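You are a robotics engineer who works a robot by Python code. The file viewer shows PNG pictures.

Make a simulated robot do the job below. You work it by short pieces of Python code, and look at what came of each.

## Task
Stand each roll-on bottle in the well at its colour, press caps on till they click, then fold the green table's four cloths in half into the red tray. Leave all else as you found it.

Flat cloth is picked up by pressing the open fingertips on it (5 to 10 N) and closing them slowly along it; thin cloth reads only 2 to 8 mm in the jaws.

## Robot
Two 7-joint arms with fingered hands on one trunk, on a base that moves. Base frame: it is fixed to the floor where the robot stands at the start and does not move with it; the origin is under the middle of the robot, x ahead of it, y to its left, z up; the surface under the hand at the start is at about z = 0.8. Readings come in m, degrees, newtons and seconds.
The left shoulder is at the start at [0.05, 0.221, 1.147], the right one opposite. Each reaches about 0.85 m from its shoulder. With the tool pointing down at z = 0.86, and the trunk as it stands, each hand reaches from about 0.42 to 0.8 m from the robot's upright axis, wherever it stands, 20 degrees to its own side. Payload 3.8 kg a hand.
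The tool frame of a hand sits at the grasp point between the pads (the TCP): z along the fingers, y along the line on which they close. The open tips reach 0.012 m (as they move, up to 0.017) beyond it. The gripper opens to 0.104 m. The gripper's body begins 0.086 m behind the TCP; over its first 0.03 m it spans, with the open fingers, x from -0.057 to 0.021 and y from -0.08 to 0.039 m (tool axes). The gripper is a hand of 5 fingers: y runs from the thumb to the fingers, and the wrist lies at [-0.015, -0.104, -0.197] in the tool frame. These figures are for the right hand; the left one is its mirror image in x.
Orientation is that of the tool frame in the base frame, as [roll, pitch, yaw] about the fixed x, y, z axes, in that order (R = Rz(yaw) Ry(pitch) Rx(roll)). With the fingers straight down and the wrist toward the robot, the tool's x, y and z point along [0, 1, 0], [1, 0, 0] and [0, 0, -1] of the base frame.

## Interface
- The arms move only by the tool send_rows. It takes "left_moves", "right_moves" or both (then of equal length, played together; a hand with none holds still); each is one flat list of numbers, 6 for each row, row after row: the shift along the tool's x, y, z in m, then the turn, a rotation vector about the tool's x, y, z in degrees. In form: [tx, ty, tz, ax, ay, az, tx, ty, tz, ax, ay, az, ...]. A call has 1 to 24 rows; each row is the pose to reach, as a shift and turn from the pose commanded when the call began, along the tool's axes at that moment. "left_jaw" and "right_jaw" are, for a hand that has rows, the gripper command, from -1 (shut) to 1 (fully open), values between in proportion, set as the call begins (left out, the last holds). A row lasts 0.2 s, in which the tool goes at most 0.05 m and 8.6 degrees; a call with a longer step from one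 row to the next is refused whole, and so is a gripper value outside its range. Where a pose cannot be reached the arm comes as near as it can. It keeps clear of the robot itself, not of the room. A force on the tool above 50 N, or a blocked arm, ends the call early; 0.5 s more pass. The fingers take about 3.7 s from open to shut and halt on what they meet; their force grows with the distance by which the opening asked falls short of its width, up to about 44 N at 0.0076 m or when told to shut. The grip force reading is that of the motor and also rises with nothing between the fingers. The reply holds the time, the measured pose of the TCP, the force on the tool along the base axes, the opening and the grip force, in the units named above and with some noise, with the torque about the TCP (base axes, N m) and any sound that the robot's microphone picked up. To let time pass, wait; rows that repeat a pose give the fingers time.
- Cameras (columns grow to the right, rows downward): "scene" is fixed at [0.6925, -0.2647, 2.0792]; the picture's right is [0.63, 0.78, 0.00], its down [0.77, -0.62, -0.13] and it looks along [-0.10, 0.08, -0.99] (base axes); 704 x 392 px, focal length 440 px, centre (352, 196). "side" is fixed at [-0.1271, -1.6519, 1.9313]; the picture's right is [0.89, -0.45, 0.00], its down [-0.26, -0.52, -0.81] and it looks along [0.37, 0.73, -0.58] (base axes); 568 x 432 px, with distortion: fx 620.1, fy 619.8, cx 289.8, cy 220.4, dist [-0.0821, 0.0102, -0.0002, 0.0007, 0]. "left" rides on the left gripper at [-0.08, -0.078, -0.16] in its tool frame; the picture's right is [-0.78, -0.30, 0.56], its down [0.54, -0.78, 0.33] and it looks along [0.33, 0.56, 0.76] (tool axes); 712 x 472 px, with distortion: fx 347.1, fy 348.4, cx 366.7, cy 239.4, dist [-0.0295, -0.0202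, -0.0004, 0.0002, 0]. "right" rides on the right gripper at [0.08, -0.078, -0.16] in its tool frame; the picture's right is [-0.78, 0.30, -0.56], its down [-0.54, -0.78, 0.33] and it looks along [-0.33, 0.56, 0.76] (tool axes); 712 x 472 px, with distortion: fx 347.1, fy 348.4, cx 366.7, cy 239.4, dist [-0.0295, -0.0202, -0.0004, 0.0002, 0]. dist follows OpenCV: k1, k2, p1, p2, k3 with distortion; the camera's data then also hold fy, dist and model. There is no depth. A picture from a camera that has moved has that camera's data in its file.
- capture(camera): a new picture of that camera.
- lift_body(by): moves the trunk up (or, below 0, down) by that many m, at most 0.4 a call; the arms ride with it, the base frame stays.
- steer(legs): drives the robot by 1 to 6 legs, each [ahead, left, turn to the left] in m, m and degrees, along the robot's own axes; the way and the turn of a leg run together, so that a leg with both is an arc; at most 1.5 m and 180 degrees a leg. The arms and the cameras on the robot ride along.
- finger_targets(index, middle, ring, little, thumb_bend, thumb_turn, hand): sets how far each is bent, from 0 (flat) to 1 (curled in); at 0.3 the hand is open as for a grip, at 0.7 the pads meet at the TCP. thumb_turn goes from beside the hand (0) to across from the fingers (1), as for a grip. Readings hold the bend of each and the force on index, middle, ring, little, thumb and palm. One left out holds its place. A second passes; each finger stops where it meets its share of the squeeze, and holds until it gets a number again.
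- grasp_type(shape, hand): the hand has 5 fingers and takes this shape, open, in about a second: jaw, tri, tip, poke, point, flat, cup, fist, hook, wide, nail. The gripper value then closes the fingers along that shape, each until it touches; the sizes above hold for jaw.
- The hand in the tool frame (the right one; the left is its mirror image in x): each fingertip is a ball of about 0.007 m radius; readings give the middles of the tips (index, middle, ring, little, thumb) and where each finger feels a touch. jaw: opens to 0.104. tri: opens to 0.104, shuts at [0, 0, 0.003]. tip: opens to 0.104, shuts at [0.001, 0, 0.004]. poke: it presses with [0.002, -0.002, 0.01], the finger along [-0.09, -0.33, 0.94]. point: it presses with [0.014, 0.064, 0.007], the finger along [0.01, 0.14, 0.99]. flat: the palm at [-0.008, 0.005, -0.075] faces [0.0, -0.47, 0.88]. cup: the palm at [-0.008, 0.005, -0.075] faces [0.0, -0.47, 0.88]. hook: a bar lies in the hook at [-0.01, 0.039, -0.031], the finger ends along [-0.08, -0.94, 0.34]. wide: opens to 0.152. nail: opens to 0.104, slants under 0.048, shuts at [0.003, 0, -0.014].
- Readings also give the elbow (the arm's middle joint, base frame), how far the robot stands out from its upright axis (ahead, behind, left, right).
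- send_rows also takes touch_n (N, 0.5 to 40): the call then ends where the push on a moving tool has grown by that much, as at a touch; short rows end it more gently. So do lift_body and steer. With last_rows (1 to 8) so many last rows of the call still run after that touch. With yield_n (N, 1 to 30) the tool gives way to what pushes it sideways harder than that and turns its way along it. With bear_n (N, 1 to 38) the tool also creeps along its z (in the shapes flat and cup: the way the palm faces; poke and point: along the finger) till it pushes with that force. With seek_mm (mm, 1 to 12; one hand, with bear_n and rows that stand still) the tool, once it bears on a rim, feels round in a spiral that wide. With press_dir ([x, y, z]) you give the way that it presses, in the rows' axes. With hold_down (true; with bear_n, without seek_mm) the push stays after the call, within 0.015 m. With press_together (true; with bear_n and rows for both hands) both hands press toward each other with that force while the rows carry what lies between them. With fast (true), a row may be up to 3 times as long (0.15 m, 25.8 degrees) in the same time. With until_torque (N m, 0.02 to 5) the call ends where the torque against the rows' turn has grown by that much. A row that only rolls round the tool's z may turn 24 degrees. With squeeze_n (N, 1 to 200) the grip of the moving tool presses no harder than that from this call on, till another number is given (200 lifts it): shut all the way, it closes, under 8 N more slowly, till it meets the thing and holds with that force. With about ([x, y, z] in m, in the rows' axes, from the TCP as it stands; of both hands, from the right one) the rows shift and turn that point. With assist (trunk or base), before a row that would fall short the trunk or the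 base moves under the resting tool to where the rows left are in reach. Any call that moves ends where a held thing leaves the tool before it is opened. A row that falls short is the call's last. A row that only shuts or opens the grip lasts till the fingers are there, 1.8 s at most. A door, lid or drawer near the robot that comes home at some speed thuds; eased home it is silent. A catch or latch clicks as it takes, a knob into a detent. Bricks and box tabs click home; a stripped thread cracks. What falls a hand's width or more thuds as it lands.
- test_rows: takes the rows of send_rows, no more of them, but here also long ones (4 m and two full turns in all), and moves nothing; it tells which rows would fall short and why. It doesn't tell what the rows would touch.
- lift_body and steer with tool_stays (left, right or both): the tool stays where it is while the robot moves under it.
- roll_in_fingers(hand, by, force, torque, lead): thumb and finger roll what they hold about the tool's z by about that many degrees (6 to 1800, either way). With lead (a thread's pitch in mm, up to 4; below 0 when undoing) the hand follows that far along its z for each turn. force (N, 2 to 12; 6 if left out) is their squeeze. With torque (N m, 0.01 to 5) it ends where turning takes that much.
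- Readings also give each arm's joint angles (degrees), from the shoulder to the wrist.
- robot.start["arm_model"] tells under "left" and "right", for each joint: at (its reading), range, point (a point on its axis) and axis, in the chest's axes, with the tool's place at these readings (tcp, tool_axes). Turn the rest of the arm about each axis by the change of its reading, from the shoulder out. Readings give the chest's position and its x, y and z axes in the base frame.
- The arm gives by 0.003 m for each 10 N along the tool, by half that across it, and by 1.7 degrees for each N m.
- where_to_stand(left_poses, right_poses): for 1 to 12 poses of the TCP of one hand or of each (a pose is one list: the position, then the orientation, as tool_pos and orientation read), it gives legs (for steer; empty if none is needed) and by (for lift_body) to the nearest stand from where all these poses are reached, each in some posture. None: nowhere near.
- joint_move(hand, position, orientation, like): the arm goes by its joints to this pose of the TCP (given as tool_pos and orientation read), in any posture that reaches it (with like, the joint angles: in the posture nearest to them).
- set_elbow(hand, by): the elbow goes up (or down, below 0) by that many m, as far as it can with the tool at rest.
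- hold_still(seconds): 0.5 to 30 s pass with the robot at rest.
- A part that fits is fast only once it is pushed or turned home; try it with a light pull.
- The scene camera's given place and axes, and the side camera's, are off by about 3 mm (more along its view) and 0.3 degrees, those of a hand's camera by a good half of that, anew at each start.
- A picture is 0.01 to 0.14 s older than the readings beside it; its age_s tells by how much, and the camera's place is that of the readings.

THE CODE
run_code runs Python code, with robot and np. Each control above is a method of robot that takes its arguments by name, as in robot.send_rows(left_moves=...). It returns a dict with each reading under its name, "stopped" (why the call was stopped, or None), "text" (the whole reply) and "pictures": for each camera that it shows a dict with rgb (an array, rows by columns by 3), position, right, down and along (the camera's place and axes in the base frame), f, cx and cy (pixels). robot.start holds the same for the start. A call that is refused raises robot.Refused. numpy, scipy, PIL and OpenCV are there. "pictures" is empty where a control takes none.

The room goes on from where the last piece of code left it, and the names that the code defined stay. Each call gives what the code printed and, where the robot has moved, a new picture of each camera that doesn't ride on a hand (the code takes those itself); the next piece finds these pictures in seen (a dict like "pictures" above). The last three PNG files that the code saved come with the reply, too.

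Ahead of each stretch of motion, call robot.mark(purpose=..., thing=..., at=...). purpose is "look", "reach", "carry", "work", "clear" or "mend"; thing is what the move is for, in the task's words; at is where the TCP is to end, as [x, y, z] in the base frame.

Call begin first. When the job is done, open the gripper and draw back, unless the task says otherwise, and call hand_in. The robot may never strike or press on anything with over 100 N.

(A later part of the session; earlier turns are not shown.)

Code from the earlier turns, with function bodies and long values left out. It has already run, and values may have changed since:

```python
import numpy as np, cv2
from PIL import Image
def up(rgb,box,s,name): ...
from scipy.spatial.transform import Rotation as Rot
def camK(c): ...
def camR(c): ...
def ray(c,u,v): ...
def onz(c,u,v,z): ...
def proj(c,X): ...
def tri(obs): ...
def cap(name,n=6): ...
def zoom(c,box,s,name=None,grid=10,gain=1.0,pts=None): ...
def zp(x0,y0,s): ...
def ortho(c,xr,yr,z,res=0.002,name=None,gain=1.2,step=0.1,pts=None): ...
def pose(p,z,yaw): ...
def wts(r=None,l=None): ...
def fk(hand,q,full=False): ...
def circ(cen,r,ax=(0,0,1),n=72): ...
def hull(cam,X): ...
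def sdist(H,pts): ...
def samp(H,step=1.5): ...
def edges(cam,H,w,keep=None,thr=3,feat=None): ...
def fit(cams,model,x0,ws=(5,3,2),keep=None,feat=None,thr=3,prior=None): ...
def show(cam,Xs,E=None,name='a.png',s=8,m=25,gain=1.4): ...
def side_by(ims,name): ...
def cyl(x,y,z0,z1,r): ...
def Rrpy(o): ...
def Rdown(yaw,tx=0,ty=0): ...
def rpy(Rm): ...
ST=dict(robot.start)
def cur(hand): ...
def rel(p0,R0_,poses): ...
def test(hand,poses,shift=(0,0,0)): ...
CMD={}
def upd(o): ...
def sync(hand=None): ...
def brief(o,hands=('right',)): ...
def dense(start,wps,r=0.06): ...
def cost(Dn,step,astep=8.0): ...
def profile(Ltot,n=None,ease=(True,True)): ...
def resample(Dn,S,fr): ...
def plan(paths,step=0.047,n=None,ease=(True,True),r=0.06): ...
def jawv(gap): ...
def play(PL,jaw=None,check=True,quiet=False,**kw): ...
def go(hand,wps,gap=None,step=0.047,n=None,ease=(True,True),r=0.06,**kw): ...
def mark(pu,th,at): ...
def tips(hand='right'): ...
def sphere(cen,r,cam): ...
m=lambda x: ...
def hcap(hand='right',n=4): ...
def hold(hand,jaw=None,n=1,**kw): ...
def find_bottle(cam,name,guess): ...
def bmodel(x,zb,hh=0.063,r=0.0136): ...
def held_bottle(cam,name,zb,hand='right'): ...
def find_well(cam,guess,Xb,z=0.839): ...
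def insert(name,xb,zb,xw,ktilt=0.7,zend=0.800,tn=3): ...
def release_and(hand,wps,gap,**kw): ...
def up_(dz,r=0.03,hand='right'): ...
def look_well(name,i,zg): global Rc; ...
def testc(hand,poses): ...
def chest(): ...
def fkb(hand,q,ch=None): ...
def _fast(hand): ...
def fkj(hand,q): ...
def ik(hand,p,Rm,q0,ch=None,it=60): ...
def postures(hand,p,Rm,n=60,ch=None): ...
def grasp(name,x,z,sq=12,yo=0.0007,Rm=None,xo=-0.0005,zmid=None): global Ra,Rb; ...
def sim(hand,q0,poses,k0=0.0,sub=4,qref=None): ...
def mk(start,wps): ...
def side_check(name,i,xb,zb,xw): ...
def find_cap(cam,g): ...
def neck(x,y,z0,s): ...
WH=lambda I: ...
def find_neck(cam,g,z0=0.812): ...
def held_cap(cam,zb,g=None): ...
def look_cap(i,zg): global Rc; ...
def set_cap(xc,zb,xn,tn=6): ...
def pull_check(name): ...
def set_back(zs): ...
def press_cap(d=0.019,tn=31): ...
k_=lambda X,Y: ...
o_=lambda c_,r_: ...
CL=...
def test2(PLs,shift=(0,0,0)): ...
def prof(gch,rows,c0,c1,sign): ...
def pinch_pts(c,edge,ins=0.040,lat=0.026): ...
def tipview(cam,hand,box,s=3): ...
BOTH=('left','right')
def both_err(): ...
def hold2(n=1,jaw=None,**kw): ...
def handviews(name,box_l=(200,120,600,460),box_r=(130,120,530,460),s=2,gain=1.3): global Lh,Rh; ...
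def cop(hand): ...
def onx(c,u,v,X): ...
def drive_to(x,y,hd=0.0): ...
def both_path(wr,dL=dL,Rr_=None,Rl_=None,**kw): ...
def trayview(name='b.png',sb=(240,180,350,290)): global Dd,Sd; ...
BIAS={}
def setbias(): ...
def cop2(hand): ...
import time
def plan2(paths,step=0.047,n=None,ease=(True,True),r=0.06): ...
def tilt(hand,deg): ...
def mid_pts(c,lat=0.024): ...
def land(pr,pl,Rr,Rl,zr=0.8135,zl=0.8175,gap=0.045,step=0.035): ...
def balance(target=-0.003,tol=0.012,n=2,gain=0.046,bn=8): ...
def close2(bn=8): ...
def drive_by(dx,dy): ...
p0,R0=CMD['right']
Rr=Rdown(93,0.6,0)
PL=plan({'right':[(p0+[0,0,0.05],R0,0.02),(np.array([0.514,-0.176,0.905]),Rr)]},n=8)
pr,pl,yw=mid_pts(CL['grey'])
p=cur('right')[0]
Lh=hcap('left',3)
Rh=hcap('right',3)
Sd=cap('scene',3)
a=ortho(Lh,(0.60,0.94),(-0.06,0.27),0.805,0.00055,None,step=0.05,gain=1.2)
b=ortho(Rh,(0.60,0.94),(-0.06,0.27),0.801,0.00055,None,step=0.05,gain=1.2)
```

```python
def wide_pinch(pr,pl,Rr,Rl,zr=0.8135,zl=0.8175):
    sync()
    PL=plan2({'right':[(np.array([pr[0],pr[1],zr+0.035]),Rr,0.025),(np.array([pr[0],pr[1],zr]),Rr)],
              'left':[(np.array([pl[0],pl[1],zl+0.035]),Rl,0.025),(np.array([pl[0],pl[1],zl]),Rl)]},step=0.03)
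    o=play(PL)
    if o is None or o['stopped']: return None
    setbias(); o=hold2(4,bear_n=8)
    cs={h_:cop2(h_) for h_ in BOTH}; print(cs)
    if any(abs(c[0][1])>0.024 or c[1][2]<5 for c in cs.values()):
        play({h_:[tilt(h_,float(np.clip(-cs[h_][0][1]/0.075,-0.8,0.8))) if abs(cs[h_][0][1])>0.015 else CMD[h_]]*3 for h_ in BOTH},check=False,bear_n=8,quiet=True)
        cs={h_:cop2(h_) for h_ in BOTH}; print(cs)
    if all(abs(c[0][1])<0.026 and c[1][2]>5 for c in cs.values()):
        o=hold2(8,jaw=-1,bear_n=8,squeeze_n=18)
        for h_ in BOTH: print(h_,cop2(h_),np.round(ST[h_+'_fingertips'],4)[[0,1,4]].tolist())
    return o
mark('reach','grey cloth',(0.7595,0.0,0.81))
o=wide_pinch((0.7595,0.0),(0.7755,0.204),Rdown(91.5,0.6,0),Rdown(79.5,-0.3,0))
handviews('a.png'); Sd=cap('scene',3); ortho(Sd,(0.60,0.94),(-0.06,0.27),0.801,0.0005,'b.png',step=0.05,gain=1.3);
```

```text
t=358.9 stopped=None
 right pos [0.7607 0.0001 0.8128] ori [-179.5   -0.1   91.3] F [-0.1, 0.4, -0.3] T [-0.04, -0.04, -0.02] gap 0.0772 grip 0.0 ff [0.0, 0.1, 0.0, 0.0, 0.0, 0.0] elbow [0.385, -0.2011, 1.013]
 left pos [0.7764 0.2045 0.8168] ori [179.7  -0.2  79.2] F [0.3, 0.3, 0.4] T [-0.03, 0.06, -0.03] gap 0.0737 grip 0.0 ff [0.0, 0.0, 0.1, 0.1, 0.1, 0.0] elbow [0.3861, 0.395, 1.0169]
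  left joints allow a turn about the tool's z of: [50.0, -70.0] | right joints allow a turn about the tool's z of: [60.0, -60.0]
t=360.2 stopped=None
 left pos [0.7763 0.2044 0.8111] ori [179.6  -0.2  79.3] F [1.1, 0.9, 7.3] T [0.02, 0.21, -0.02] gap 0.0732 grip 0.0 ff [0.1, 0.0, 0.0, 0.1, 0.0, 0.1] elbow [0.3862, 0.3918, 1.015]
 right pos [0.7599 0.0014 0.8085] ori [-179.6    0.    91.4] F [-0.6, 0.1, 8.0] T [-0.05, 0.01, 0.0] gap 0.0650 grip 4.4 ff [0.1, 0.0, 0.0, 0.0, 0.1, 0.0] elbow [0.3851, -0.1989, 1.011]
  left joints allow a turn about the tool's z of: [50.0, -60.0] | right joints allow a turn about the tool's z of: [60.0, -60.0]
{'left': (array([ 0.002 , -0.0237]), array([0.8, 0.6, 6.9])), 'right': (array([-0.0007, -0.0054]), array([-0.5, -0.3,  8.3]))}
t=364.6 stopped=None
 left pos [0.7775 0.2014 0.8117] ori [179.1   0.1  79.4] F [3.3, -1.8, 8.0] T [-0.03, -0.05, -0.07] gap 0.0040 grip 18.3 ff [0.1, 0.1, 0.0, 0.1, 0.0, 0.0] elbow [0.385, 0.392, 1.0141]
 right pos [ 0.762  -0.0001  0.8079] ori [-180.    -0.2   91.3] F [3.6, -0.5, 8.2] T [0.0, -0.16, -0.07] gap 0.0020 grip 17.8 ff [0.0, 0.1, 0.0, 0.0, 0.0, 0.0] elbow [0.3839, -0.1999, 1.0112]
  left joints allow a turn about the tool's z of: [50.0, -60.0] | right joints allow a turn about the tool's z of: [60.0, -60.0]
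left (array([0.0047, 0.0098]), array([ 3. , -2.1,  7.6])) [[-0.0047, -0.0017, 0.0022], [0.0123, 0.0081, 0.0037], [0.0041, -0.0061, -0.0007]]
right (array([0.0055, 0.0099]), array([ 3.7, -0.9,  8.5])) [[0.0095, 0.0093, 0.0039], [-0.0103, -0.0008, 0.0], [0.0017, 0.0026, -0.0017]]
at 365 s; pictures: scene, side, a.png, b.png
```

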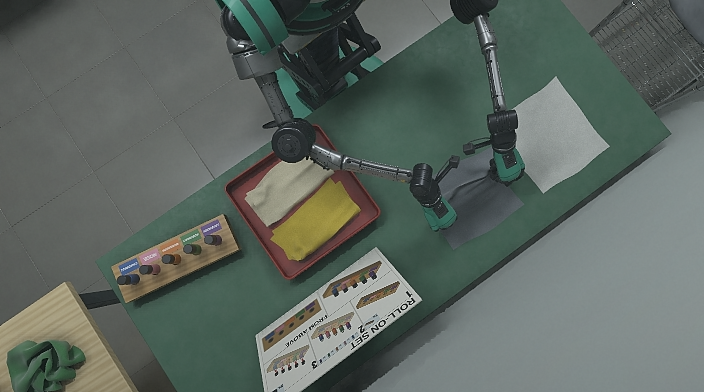

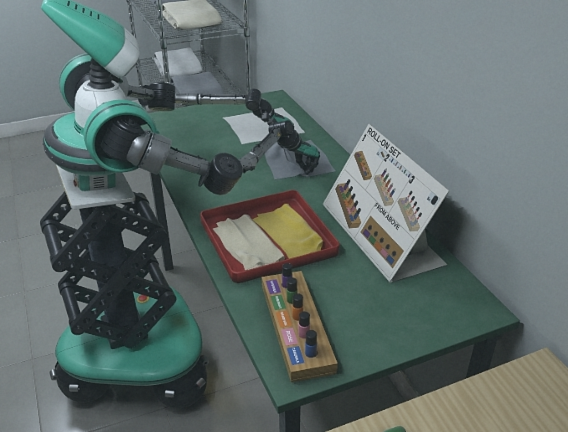

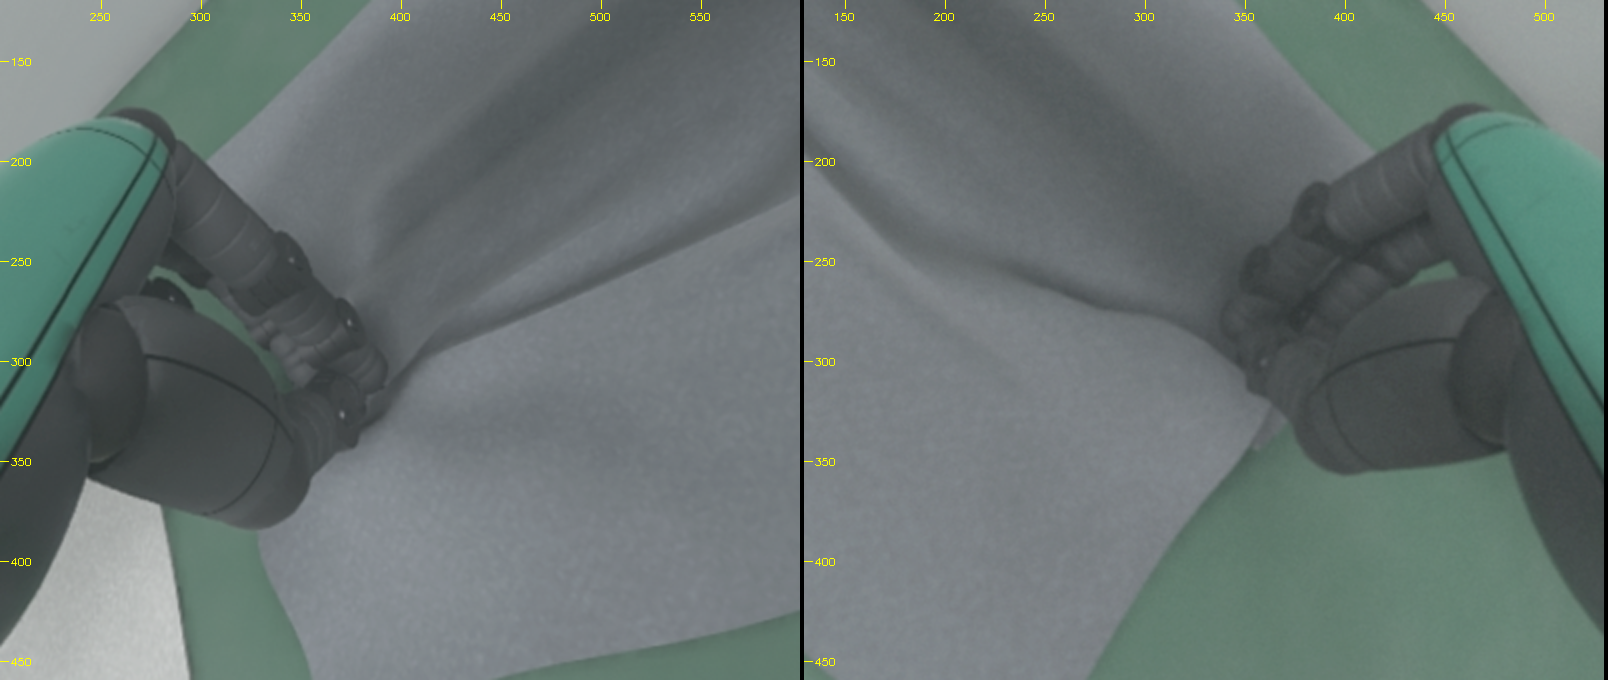

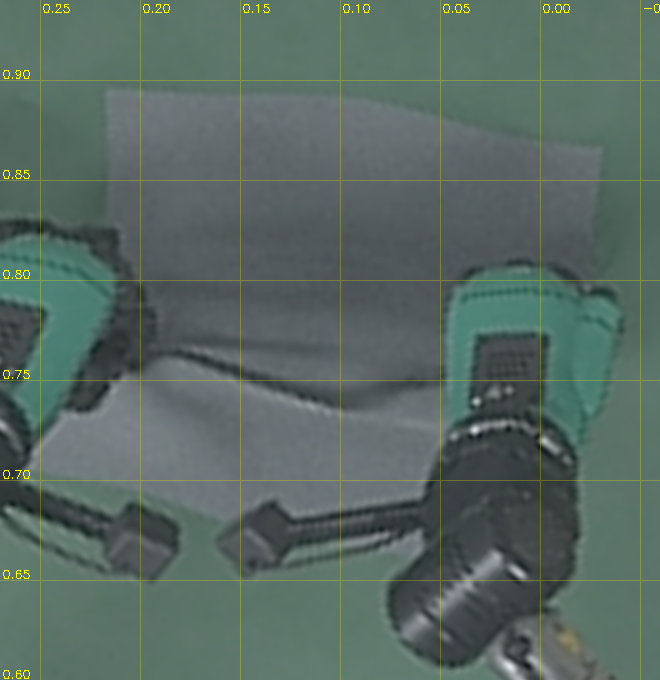

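```python
Rr=Rdown(94,0.5,0);Rl=Rdown(80.5,0,0)
mark('carry','grey cloth',(0.60,0.0,0.99))
PL=plan2({'right':[(np.array([0.762,0.0,0.86]),CMD['right'][1],0.02),(np.array([0.755,0.0,0.97]),Rr,0.05),(np.array([0.60,0.0,0.992]),Rr)],
          'left':[(np.array([0.777,0.201,0.864]),CMD['left'][1],0.02),(np.array([0.766,0.202,0.974]),Rl,0.05),(np.array([0.608,0.202,0.996]),Rl)]},step=0.028)
PL={h_:[(CMD[h_][0]+[0,0,0.006],CMD[h_][1])]+PL[h_] for h_ in PL}
o=play(PL)
time.sleep(1.0)
Lh=hcap('left',1);Rh=hcap('right',1);Dd=cap('side',2)
side_by([zoom(Lh,(0,0,712,472),1.3,gain=1.3,grid=50),zoom(Rh,(0,0,712,472),1.3,gain=1.3,grid=50)],'a.png')
Sd=cap('scene',2); side_by([zoom(Dd,(215,100,305,190),10,gain=1.3),zoom(Sd,(370,70,500,200),7,gain=1.4)],'b.png')
```

```text
t=365.8 stopped=stopped in row 4 (right hand): the held thing left the tool; the commanded pose is now the measured one
 right pos [0.7602 0.0005 0.8506] ori [-179.3    0.    91.4] F [-0.3, 0.5, -0.4] T [-0.07, -0.06, -0.04] gap 0.0013 grip 9.9 ff [0.0, 0.0, 0.0, 0.0, 0.0, 0.1] elbow [0.3889, -0.205, 1.0239]
 left pos [0.7756 0.2042 0.855 ] ori [179.7   0.1  79.7] F [0.7, 0.4, -0.2] T [-0.07, 0.08, -0.05] gap 0.0025 grip 18.4 ff [0.1, 0.0, 0.0, 0.1, 0.0, 0.0] elbow [0.389, 0.4011, 1.0272]
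  left joints allow a turn about the tool's z of: [50.0, -70.0] | right joints allow a turn about the tool's z of: [70.0, -70.0]
at 366 s; pictures: scene, side, a.png, b.png
```

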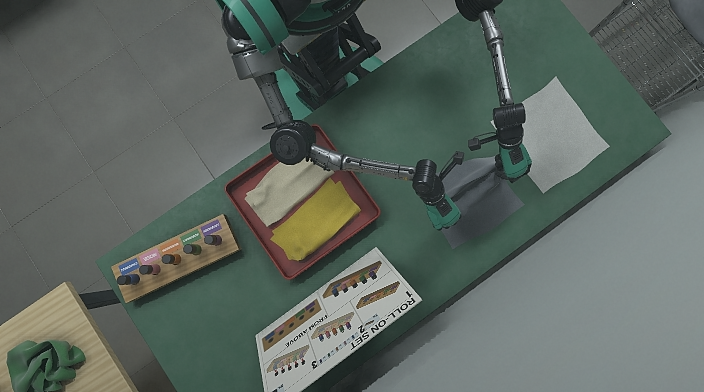

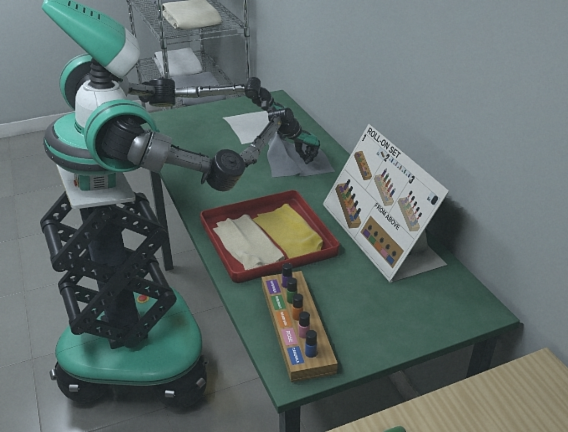

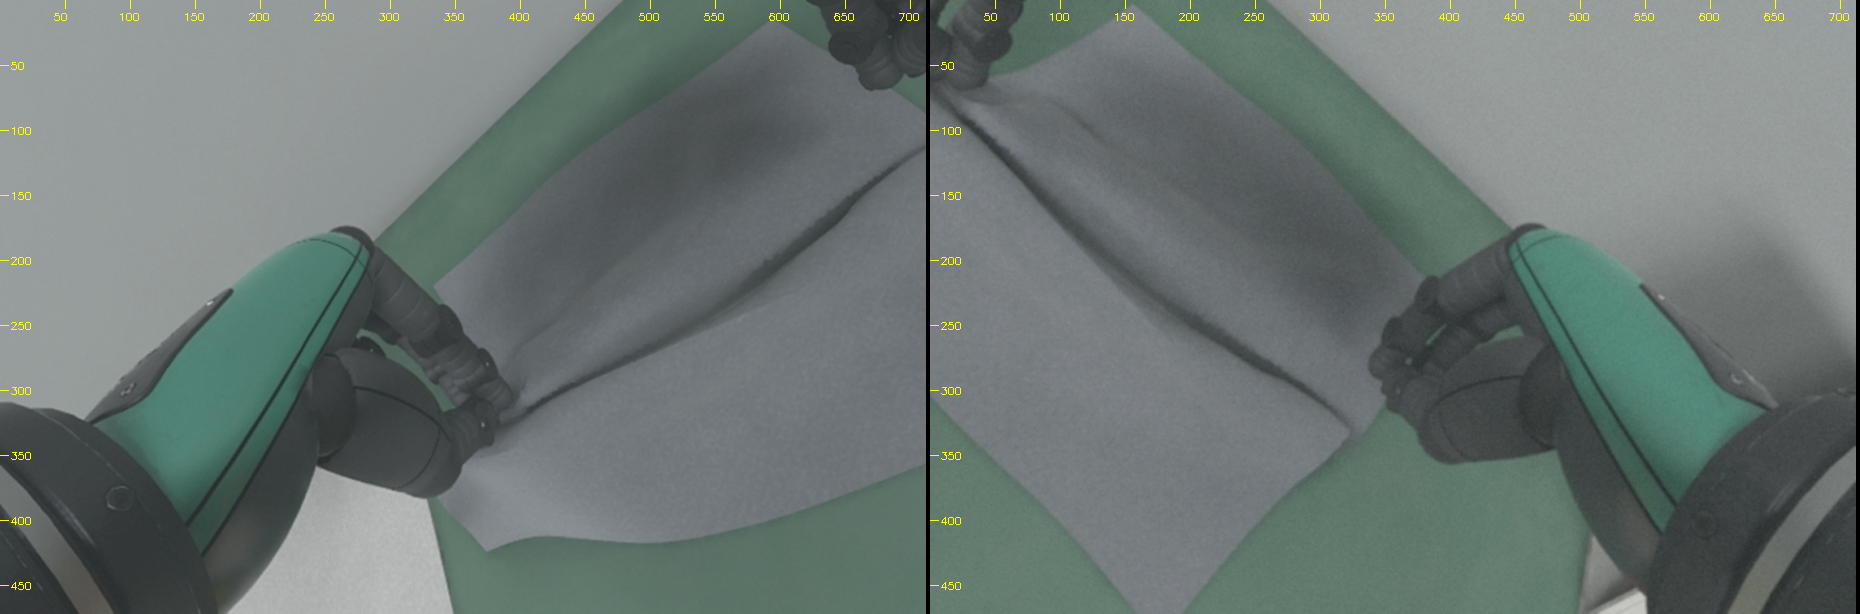

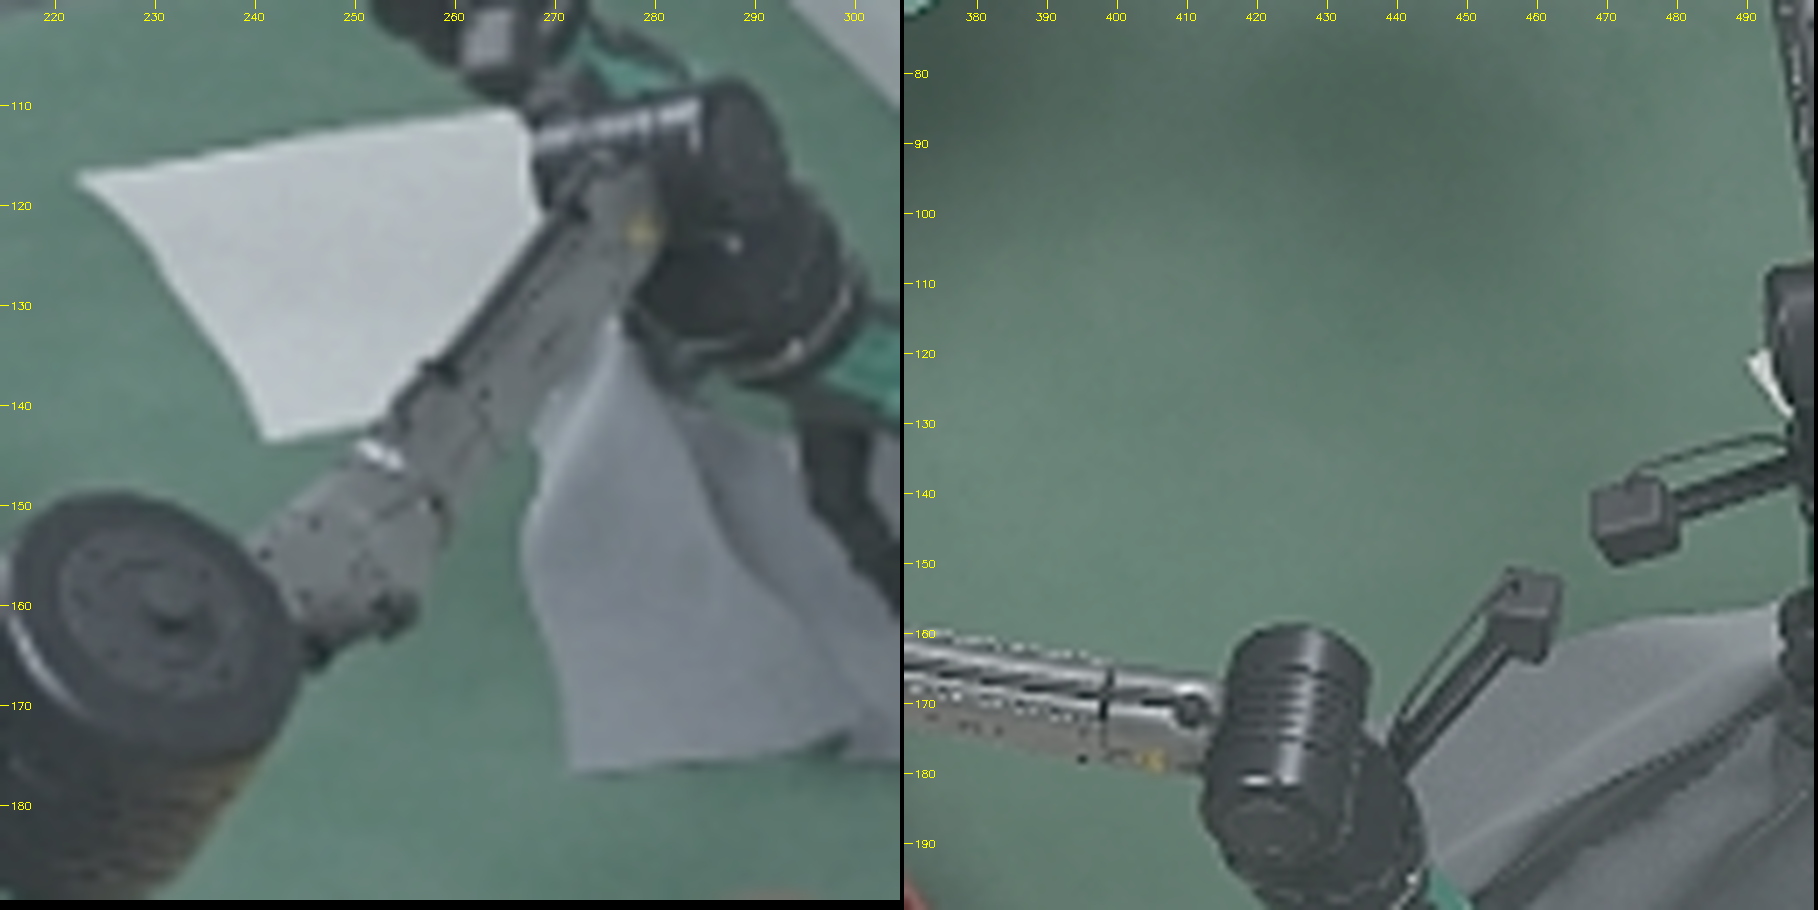

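```python
Rh=hcap('right',3);Dd=cap('side',4);Sd=cap('scene',3)
side_by([zoom(Dd,(260,125,345,190),11,gain=1.3),zoom(Rh,(150,180,450,472),3,gain=1.3,grid=20)],'a.png')
side_by([ortho(Rh,(0.62,0.92),(-0.06,0.14),0.802,0.00035,None,step=0.02,gain=1.3),ortho(Dd,(0.62,0.92),(-0.06,0.14),0.802,0.00035,None,step=0.02,gain=1.3),ortho(Sd,(0.62,0.92),(-0.06,0.14),0.802,0.00035,None,step=0.02,gain=1.3)],'b.png')
```

```text
at 366 s; pictures: a.png, b.png
```

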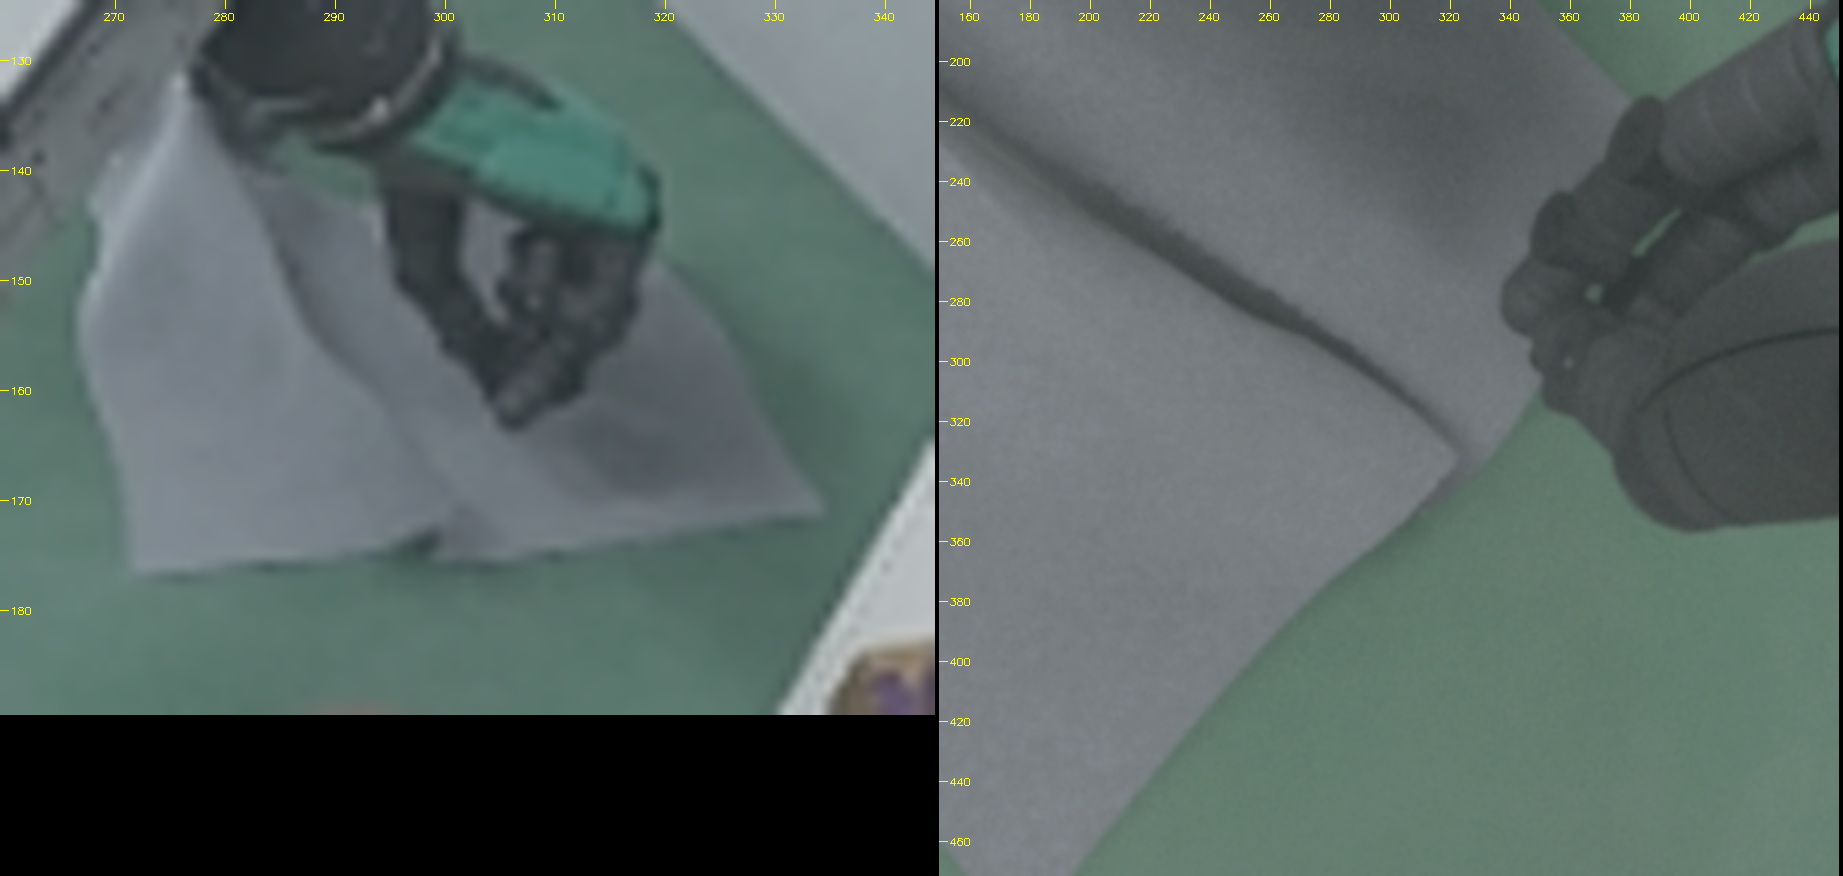

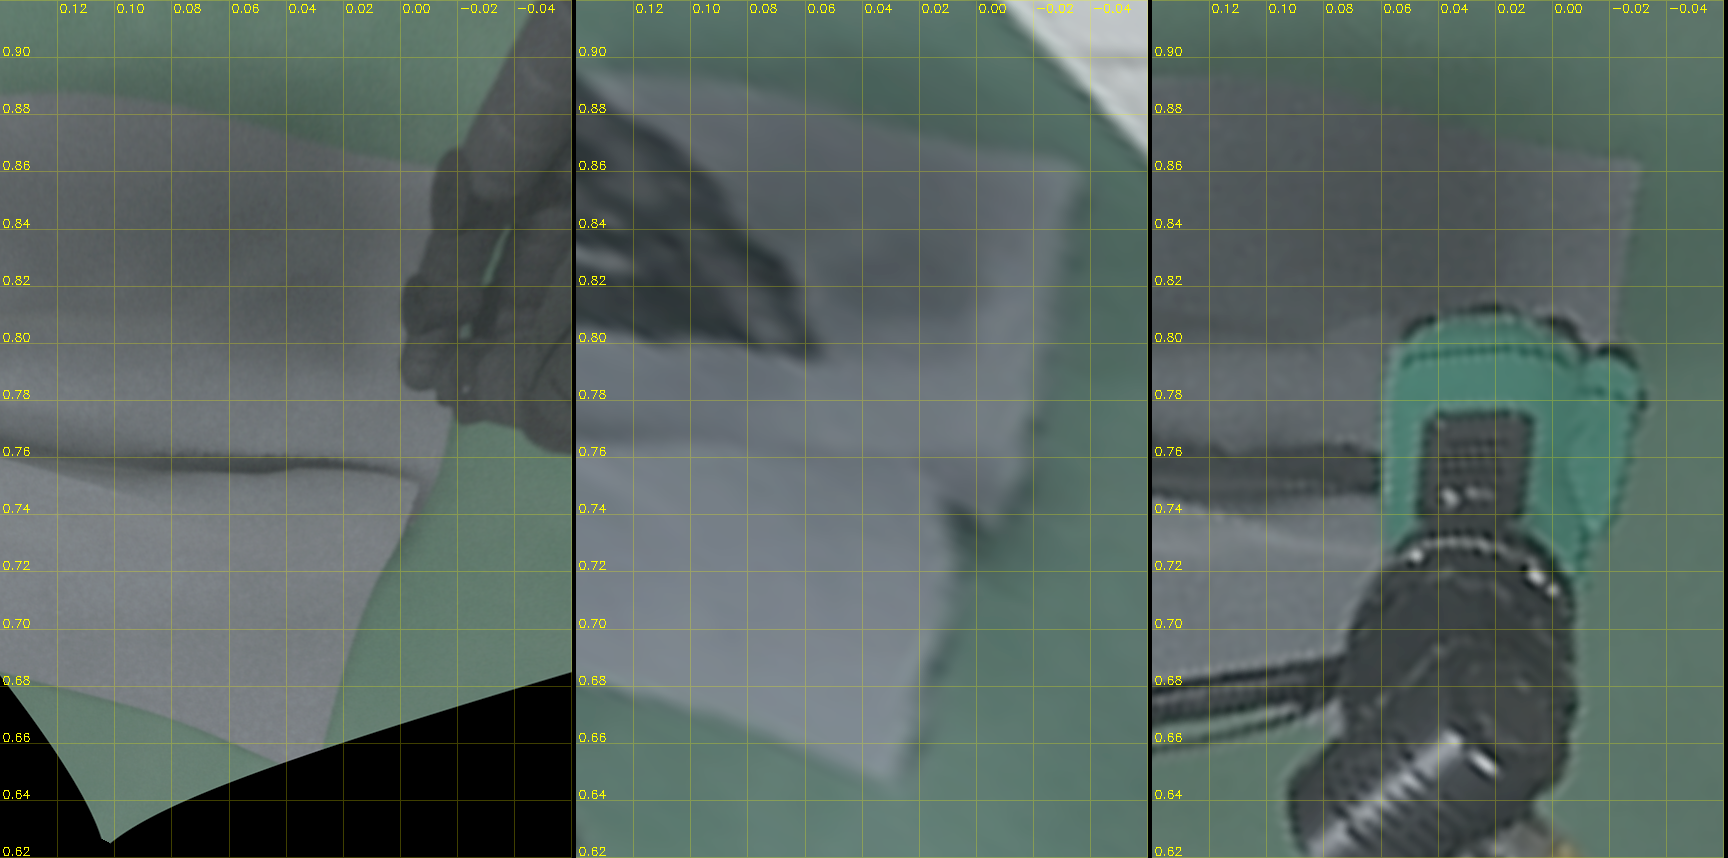

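```python
sync()
mark('mend','grey cloth',(0.746,0.022,0.81))
Rr=Rdown(82,0.9,0);Rl=Rdown(67,0,0)
pl0=CMD['left'][0]
PL=plan2({'right':[(np.array([0.750,0.012,0.846]),Rdown(87,0.9,0),0.004),(np.array([0.746,0.022,0.838]),Rr,0.006),(np.array([0.746,0.022,0.8135]),Rr)],
          'left':[(pl0,Rdown(71,0,0),0.004),(pl0+[0,0,-0.002],Rl,0.006),(pl0+[0,0,-0.008],Rl)]},n=10) if False else None
pr0,Rr0=CMD['right']
rows_r=[];rows_l=[]
for k in range(1,11):
    f=min(1,k/7); g=max(0,(k-6)/4); f=f*f*(3-2*f); g=np.sin(g*np.pi/2)
    rows_r.append((np.array([pr0[0]+(0.746-pr0[0])*f,pr0[1]+(0.022-pr0[1])*f,pr0[2]-0.008*f-(pr0[2]-0.008-0.8135)*g]),Rdown(91.4+(82-91.4)*f,0.9,0)))
    rows_l.append((pl0+[0,0,-0.008*g],Rdown(79.7+(67-79.7)*min(1,k/5),0,0)))
o=play({'right':rows_r,'left':rows_l},jaw={'right':jawv(0.042)})
BIAS['right']=(np.array(ST['right_force']),np.array(ST['right_torque']))
print(np.round(tips('right')[[0,1,4]],4))
Rh=hcap('right',3);Dd=cap('side',4)
side_by([zoom(Dd,(260,125,345,190),11,gain=1.3),zoom(Rh,(180,180,480,472),3,gain=1.3,grid=20)],'a.png')
```

```text
t=368.4 stopped=None
 right pos [0.7461 0.0218 0.8138] ori [-179.3    0.    81.9] F [-0.3, 0.4, 0.0] T [-0.06, -0.05, -0.02] gap 0.0430 grip 0.0 ff [0.1, 0.0, 0.1, 0.0, 0.1, 0.1] elbow [0.386, -0.1838, 1.0062]
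 left pos [0.7757 0.2045 0.8474] ori [-180.     0.    67.1] F [0.4, 0.4, 0.0] T [-0.06, 0.06, -0.03] gap 0.0020 grip 18.0 ff [0.1, 0.0, 0.0, 0.0, 0.0, 0.1] elbow [0.3889, 0.402, 1.0271]
  left joints allow a turn about the tool's z of: [40.0, -80.0] | right joints allow a turn about the tool's z of: [50.0, -80.0]
[[0.7752 0.0265 0.8094]
 [0.7723 0.0092 0.8107]
 [0.7174 0.0263 0.8116]]
at 368 s; pictures: scene, side, a.png
```

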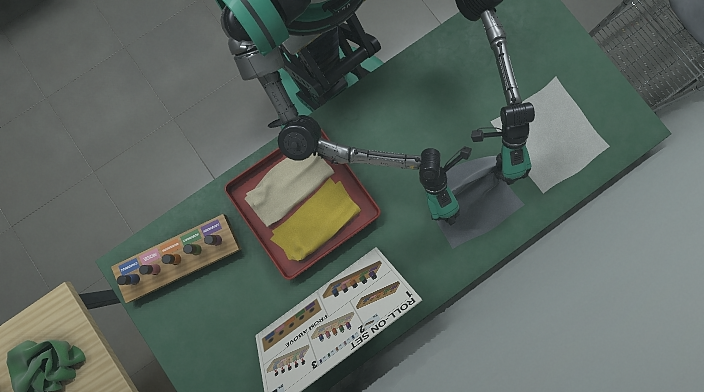

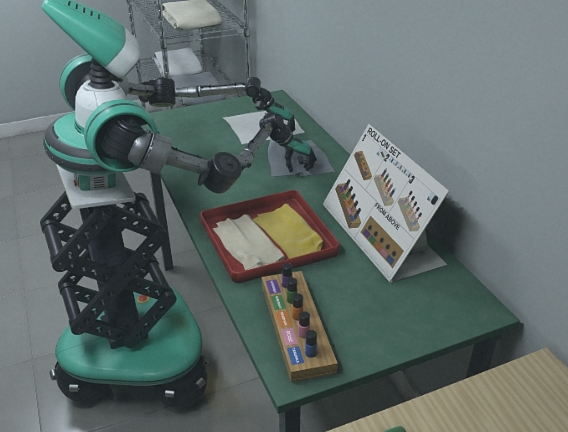

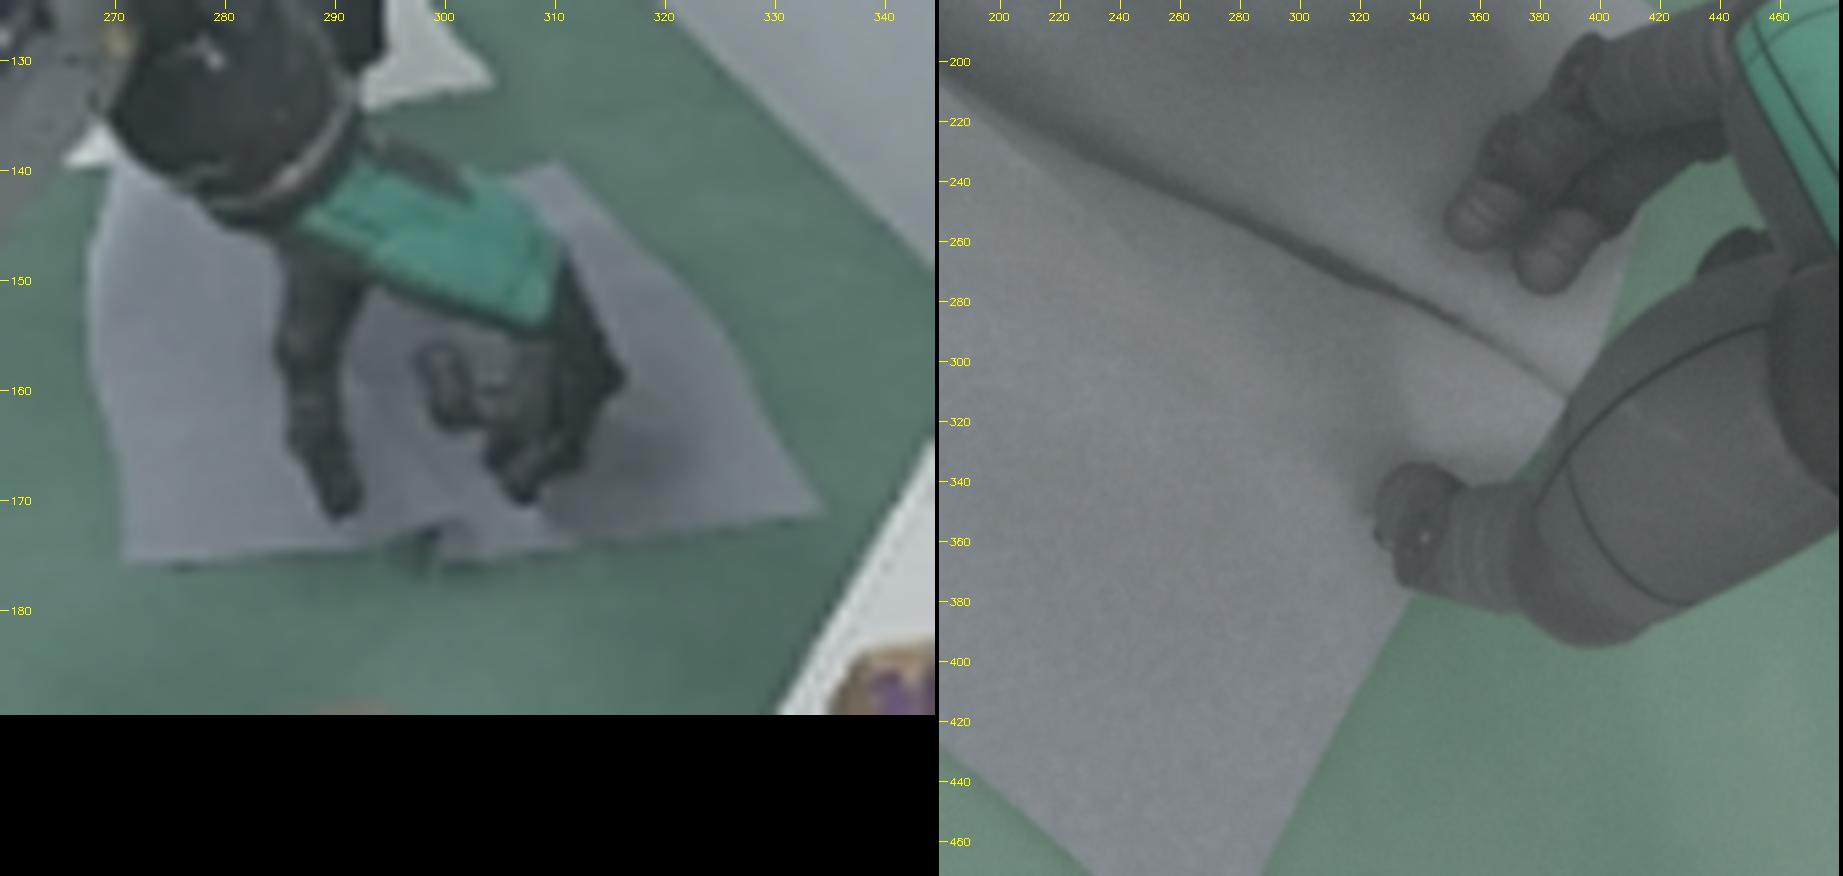

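```python
o=hold('right',n=4,bear_n=7); c=cop2('right'); print(c)
if abs(c[0][1])>0.016:
    play({'right':[tilt('right',float(np.clip(-c[0][1]/0.04,-0.8,0.8)))]*3},check=False,bear_n=7,quiet=True); c=cop2('right'); print(c)
if abs(c[0][1])<0.02:
    o=hold('right',jaw=-1,n=3,bear_n=6,squeeze_n=14)
    print(cop2('right'),np.round(ST['right_fingertips'],4)[[0,1,4]].tolist())
Rh=hcap('right',2);Dd=cap('side',4);Lh=hcap('left',2)
side_by([zoom(Dd,(260,125,345,190),11,gain=1.3),zoom(Rh,(180,180,480,472),3,gain=1.3,grid=20)],'a.png')
Image.fromarray(zoom(Lh,(450,0,712,250),3,gain=1.3,grid=20)).save('b.png')
```

```text
t=369.8 stopped=None
 right pos [0.7466 0.0223 0.8087] ori [-179.7   -0.1   82. ] F [-0.5, 0.3, 8.3] T [-0.08, -0.1, -0.01] gap 0.0430 grip 0.1 ff [0.1, 0.0, 0.1, 0.1, 0.1, 0.1] elbow [0.3851, -0.183, 1.0041]
  right joints allow a turn about the tool's z of: [50.0, -80.0]
(array([-0.0014,  0.0065]), array([-0.2, -0.1,  8.3]))
t=372.6 stopped=None
 right pos [0.7468 0.0215 0.8082] ori [-179.6    0.    81.9] F [0.2, -2.3, 6.6] T [-0.06, -0.09, -0.07] gap 0.0095 grip 13.9 ff [0.1, 0.0, 0.0, 0.0, 0.1, 0.1] elbow [0.3851, -0.183, 1.0041]
  right joints allow a turn about the tool's z of: [50.0, -80.0]
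(array([0.0048, 0.0047]), array([ 0.5, -2.7,  6.6])) [[0.0072, 0.0011, 0.004], [-0.0092, 0.0104, 0.0012], [-0.0003, -0.0104, 0.0005]]
at 373 s; pictures: scene, side, a.png, b.png
```

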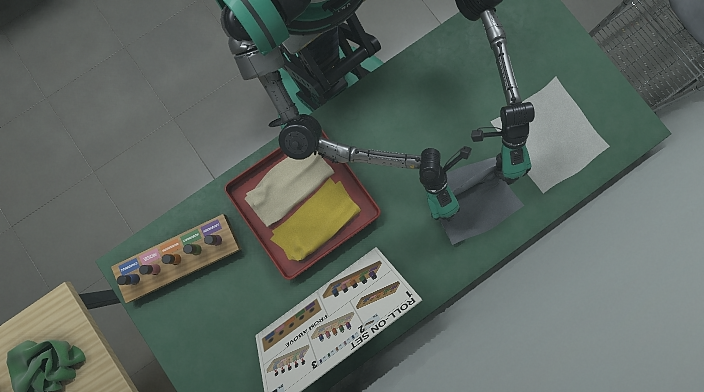

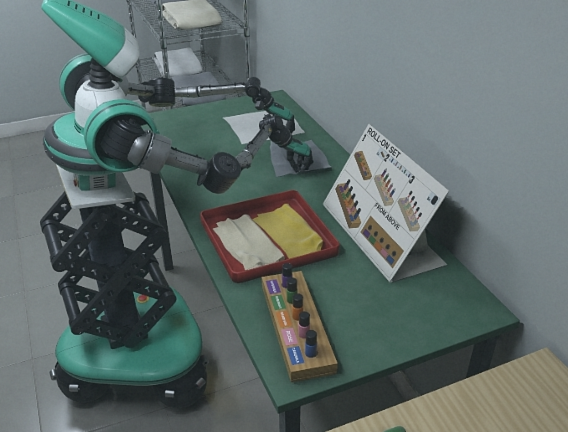

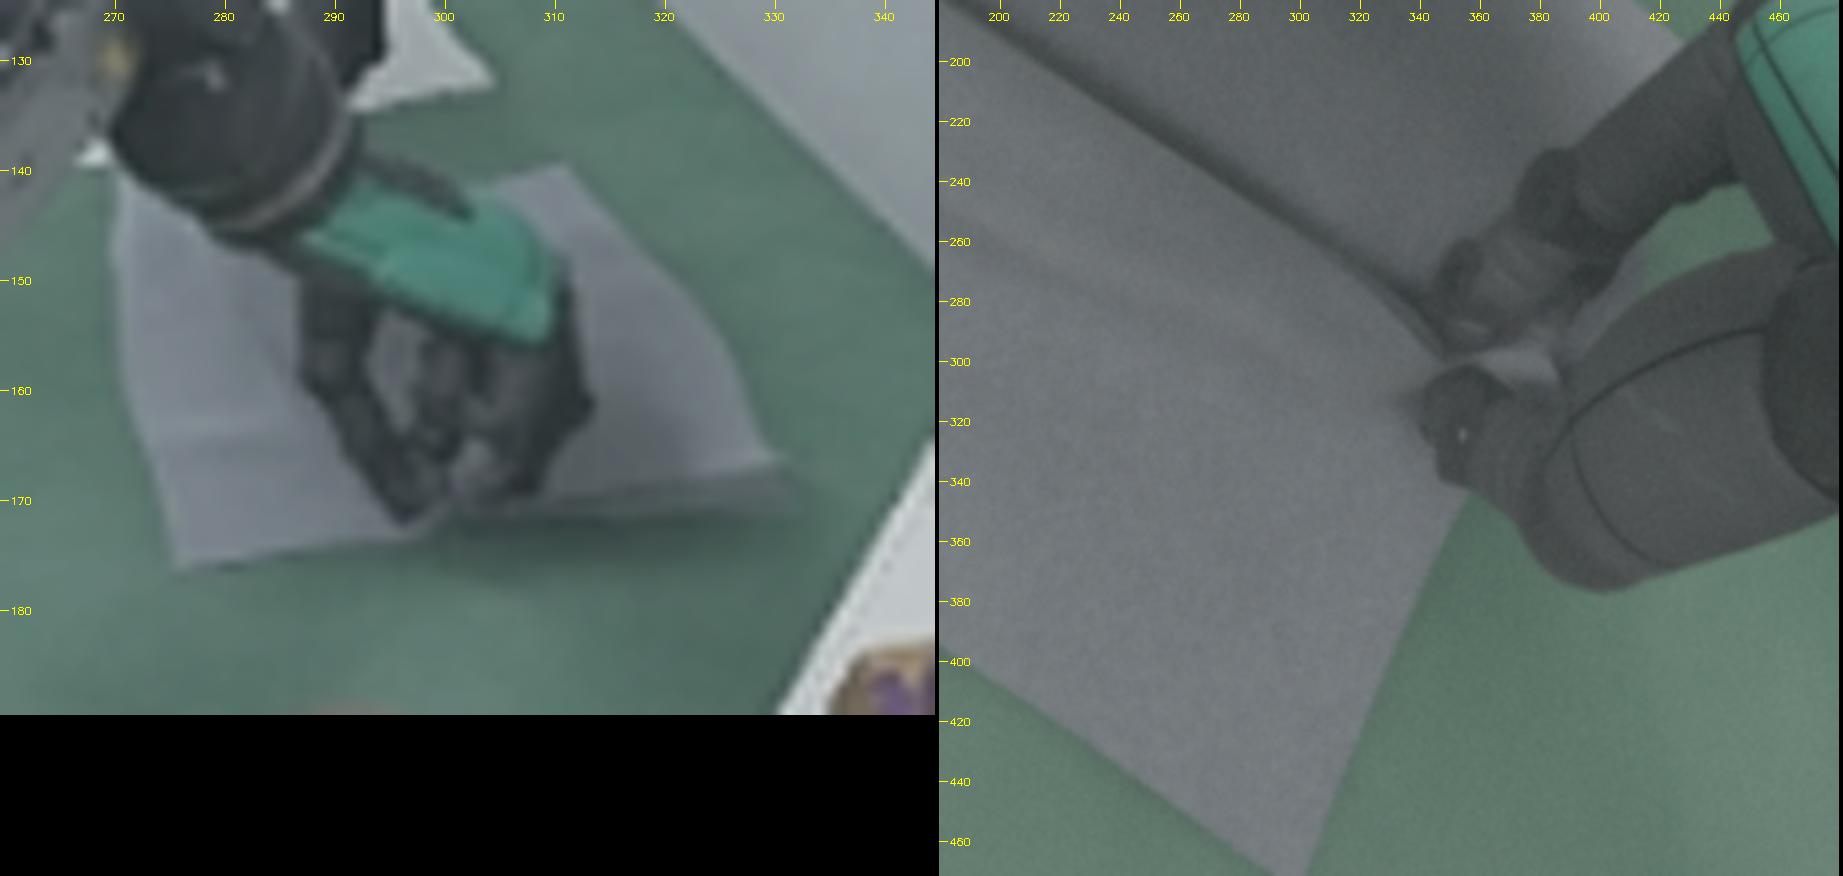

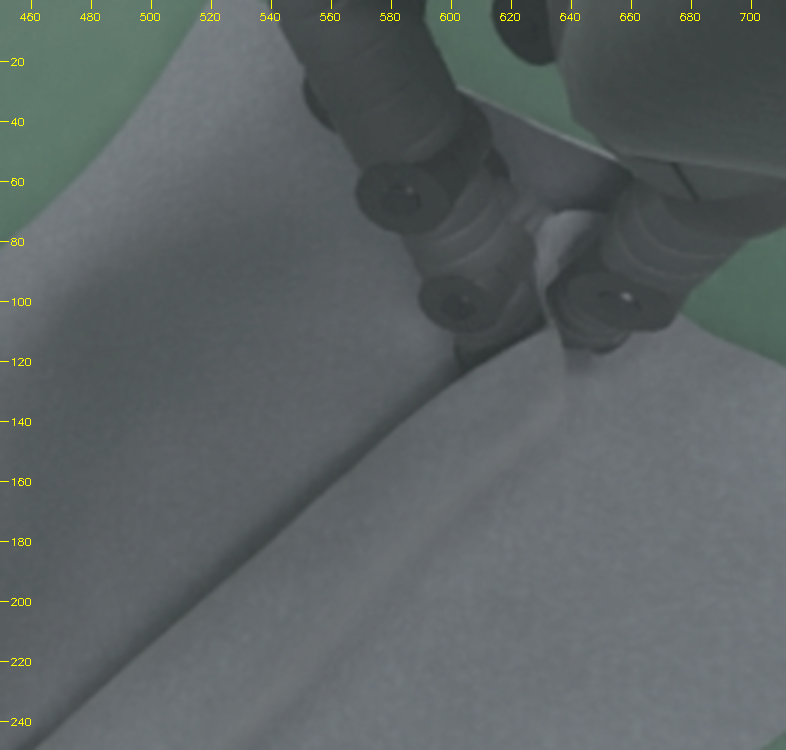

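```python
sync()
Rr=Rdown(94.5,0.5,0);Rl=Rdown(79,0,0)
mark('carry','grey cloth',(0.60,0.009,0.99))
PL=plan2({'right':[(np.array([0.748,0.021,0.86]),Rdown(83,0.7,0),0.02),(np.array([0.745,0.012,0.97]),Rdown(92,0.5,0),0.05),(np.array([0.60,0.009,0.992]),Rr)],
          'left':[(np.array([0.775,0.209,0.868]),Rdown(68,0,0),0.02),(np.array([0.757,0.205,0.974]),Rdown(76,0,0),0.05),(np.array([0.608,0.204,0.996]),Rl)]},step=0.026)
PL={h_:[(CMD[h_][0]+[0,0,0.004],CMD[h_][1])]+PL[h_] for h_ in PL}
o=play(PL)
time.sleep(1.0)
Lh=hcap('left',1);Rh=hcap('right',1);Dd=cap('side',2)
side_by([zoom(Lh,(0,0,712,472),1.3,gain=1.3,grid=50),zoom(Rh,(0,0,712,472),1.3,gain=1.3,grid=50)],'a.png')
Sd=cap('scene',2); side_by([zoom(Dd,(215,100,305,190),10,gain=1.3),zoom(Sd,(370,70,500,200),7,gain=1.4)],'b.png')
```

```text
t=377.3 stopped=None
 right pos [0.6005 0.009  0.9888] ori [-179.    -0.3   94.8] F [-0.2, 1.0, -0.4] T [-0.05, -0.05, -0.03] gap 0.0047 grip 14.1 ff [0.0, 0.0, 0.0, 0.0, 0.0, 0.0] elbow [0.3629, -0.273, 1.0369]
 left pos [0.6083 0.2052 0.9962] ori [180.    0.2  78.4] F [0.7, -0.5, 0.1] T [-0.03, 0.11, -0.05] gap 0.0020 grip 18.3 ff [0.0, 0.0, 0.0, 0.1, 0.0, 0.1] elbow [0.3501, 0.4889, 1.047]
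  left joints allow a turn about the tool's z of: [190.0, -140.0] | right joints allow a turn about the tool's z of: [130.0, -200.0]
at 378 s; pictures: scene, side, a.png, b.png
```

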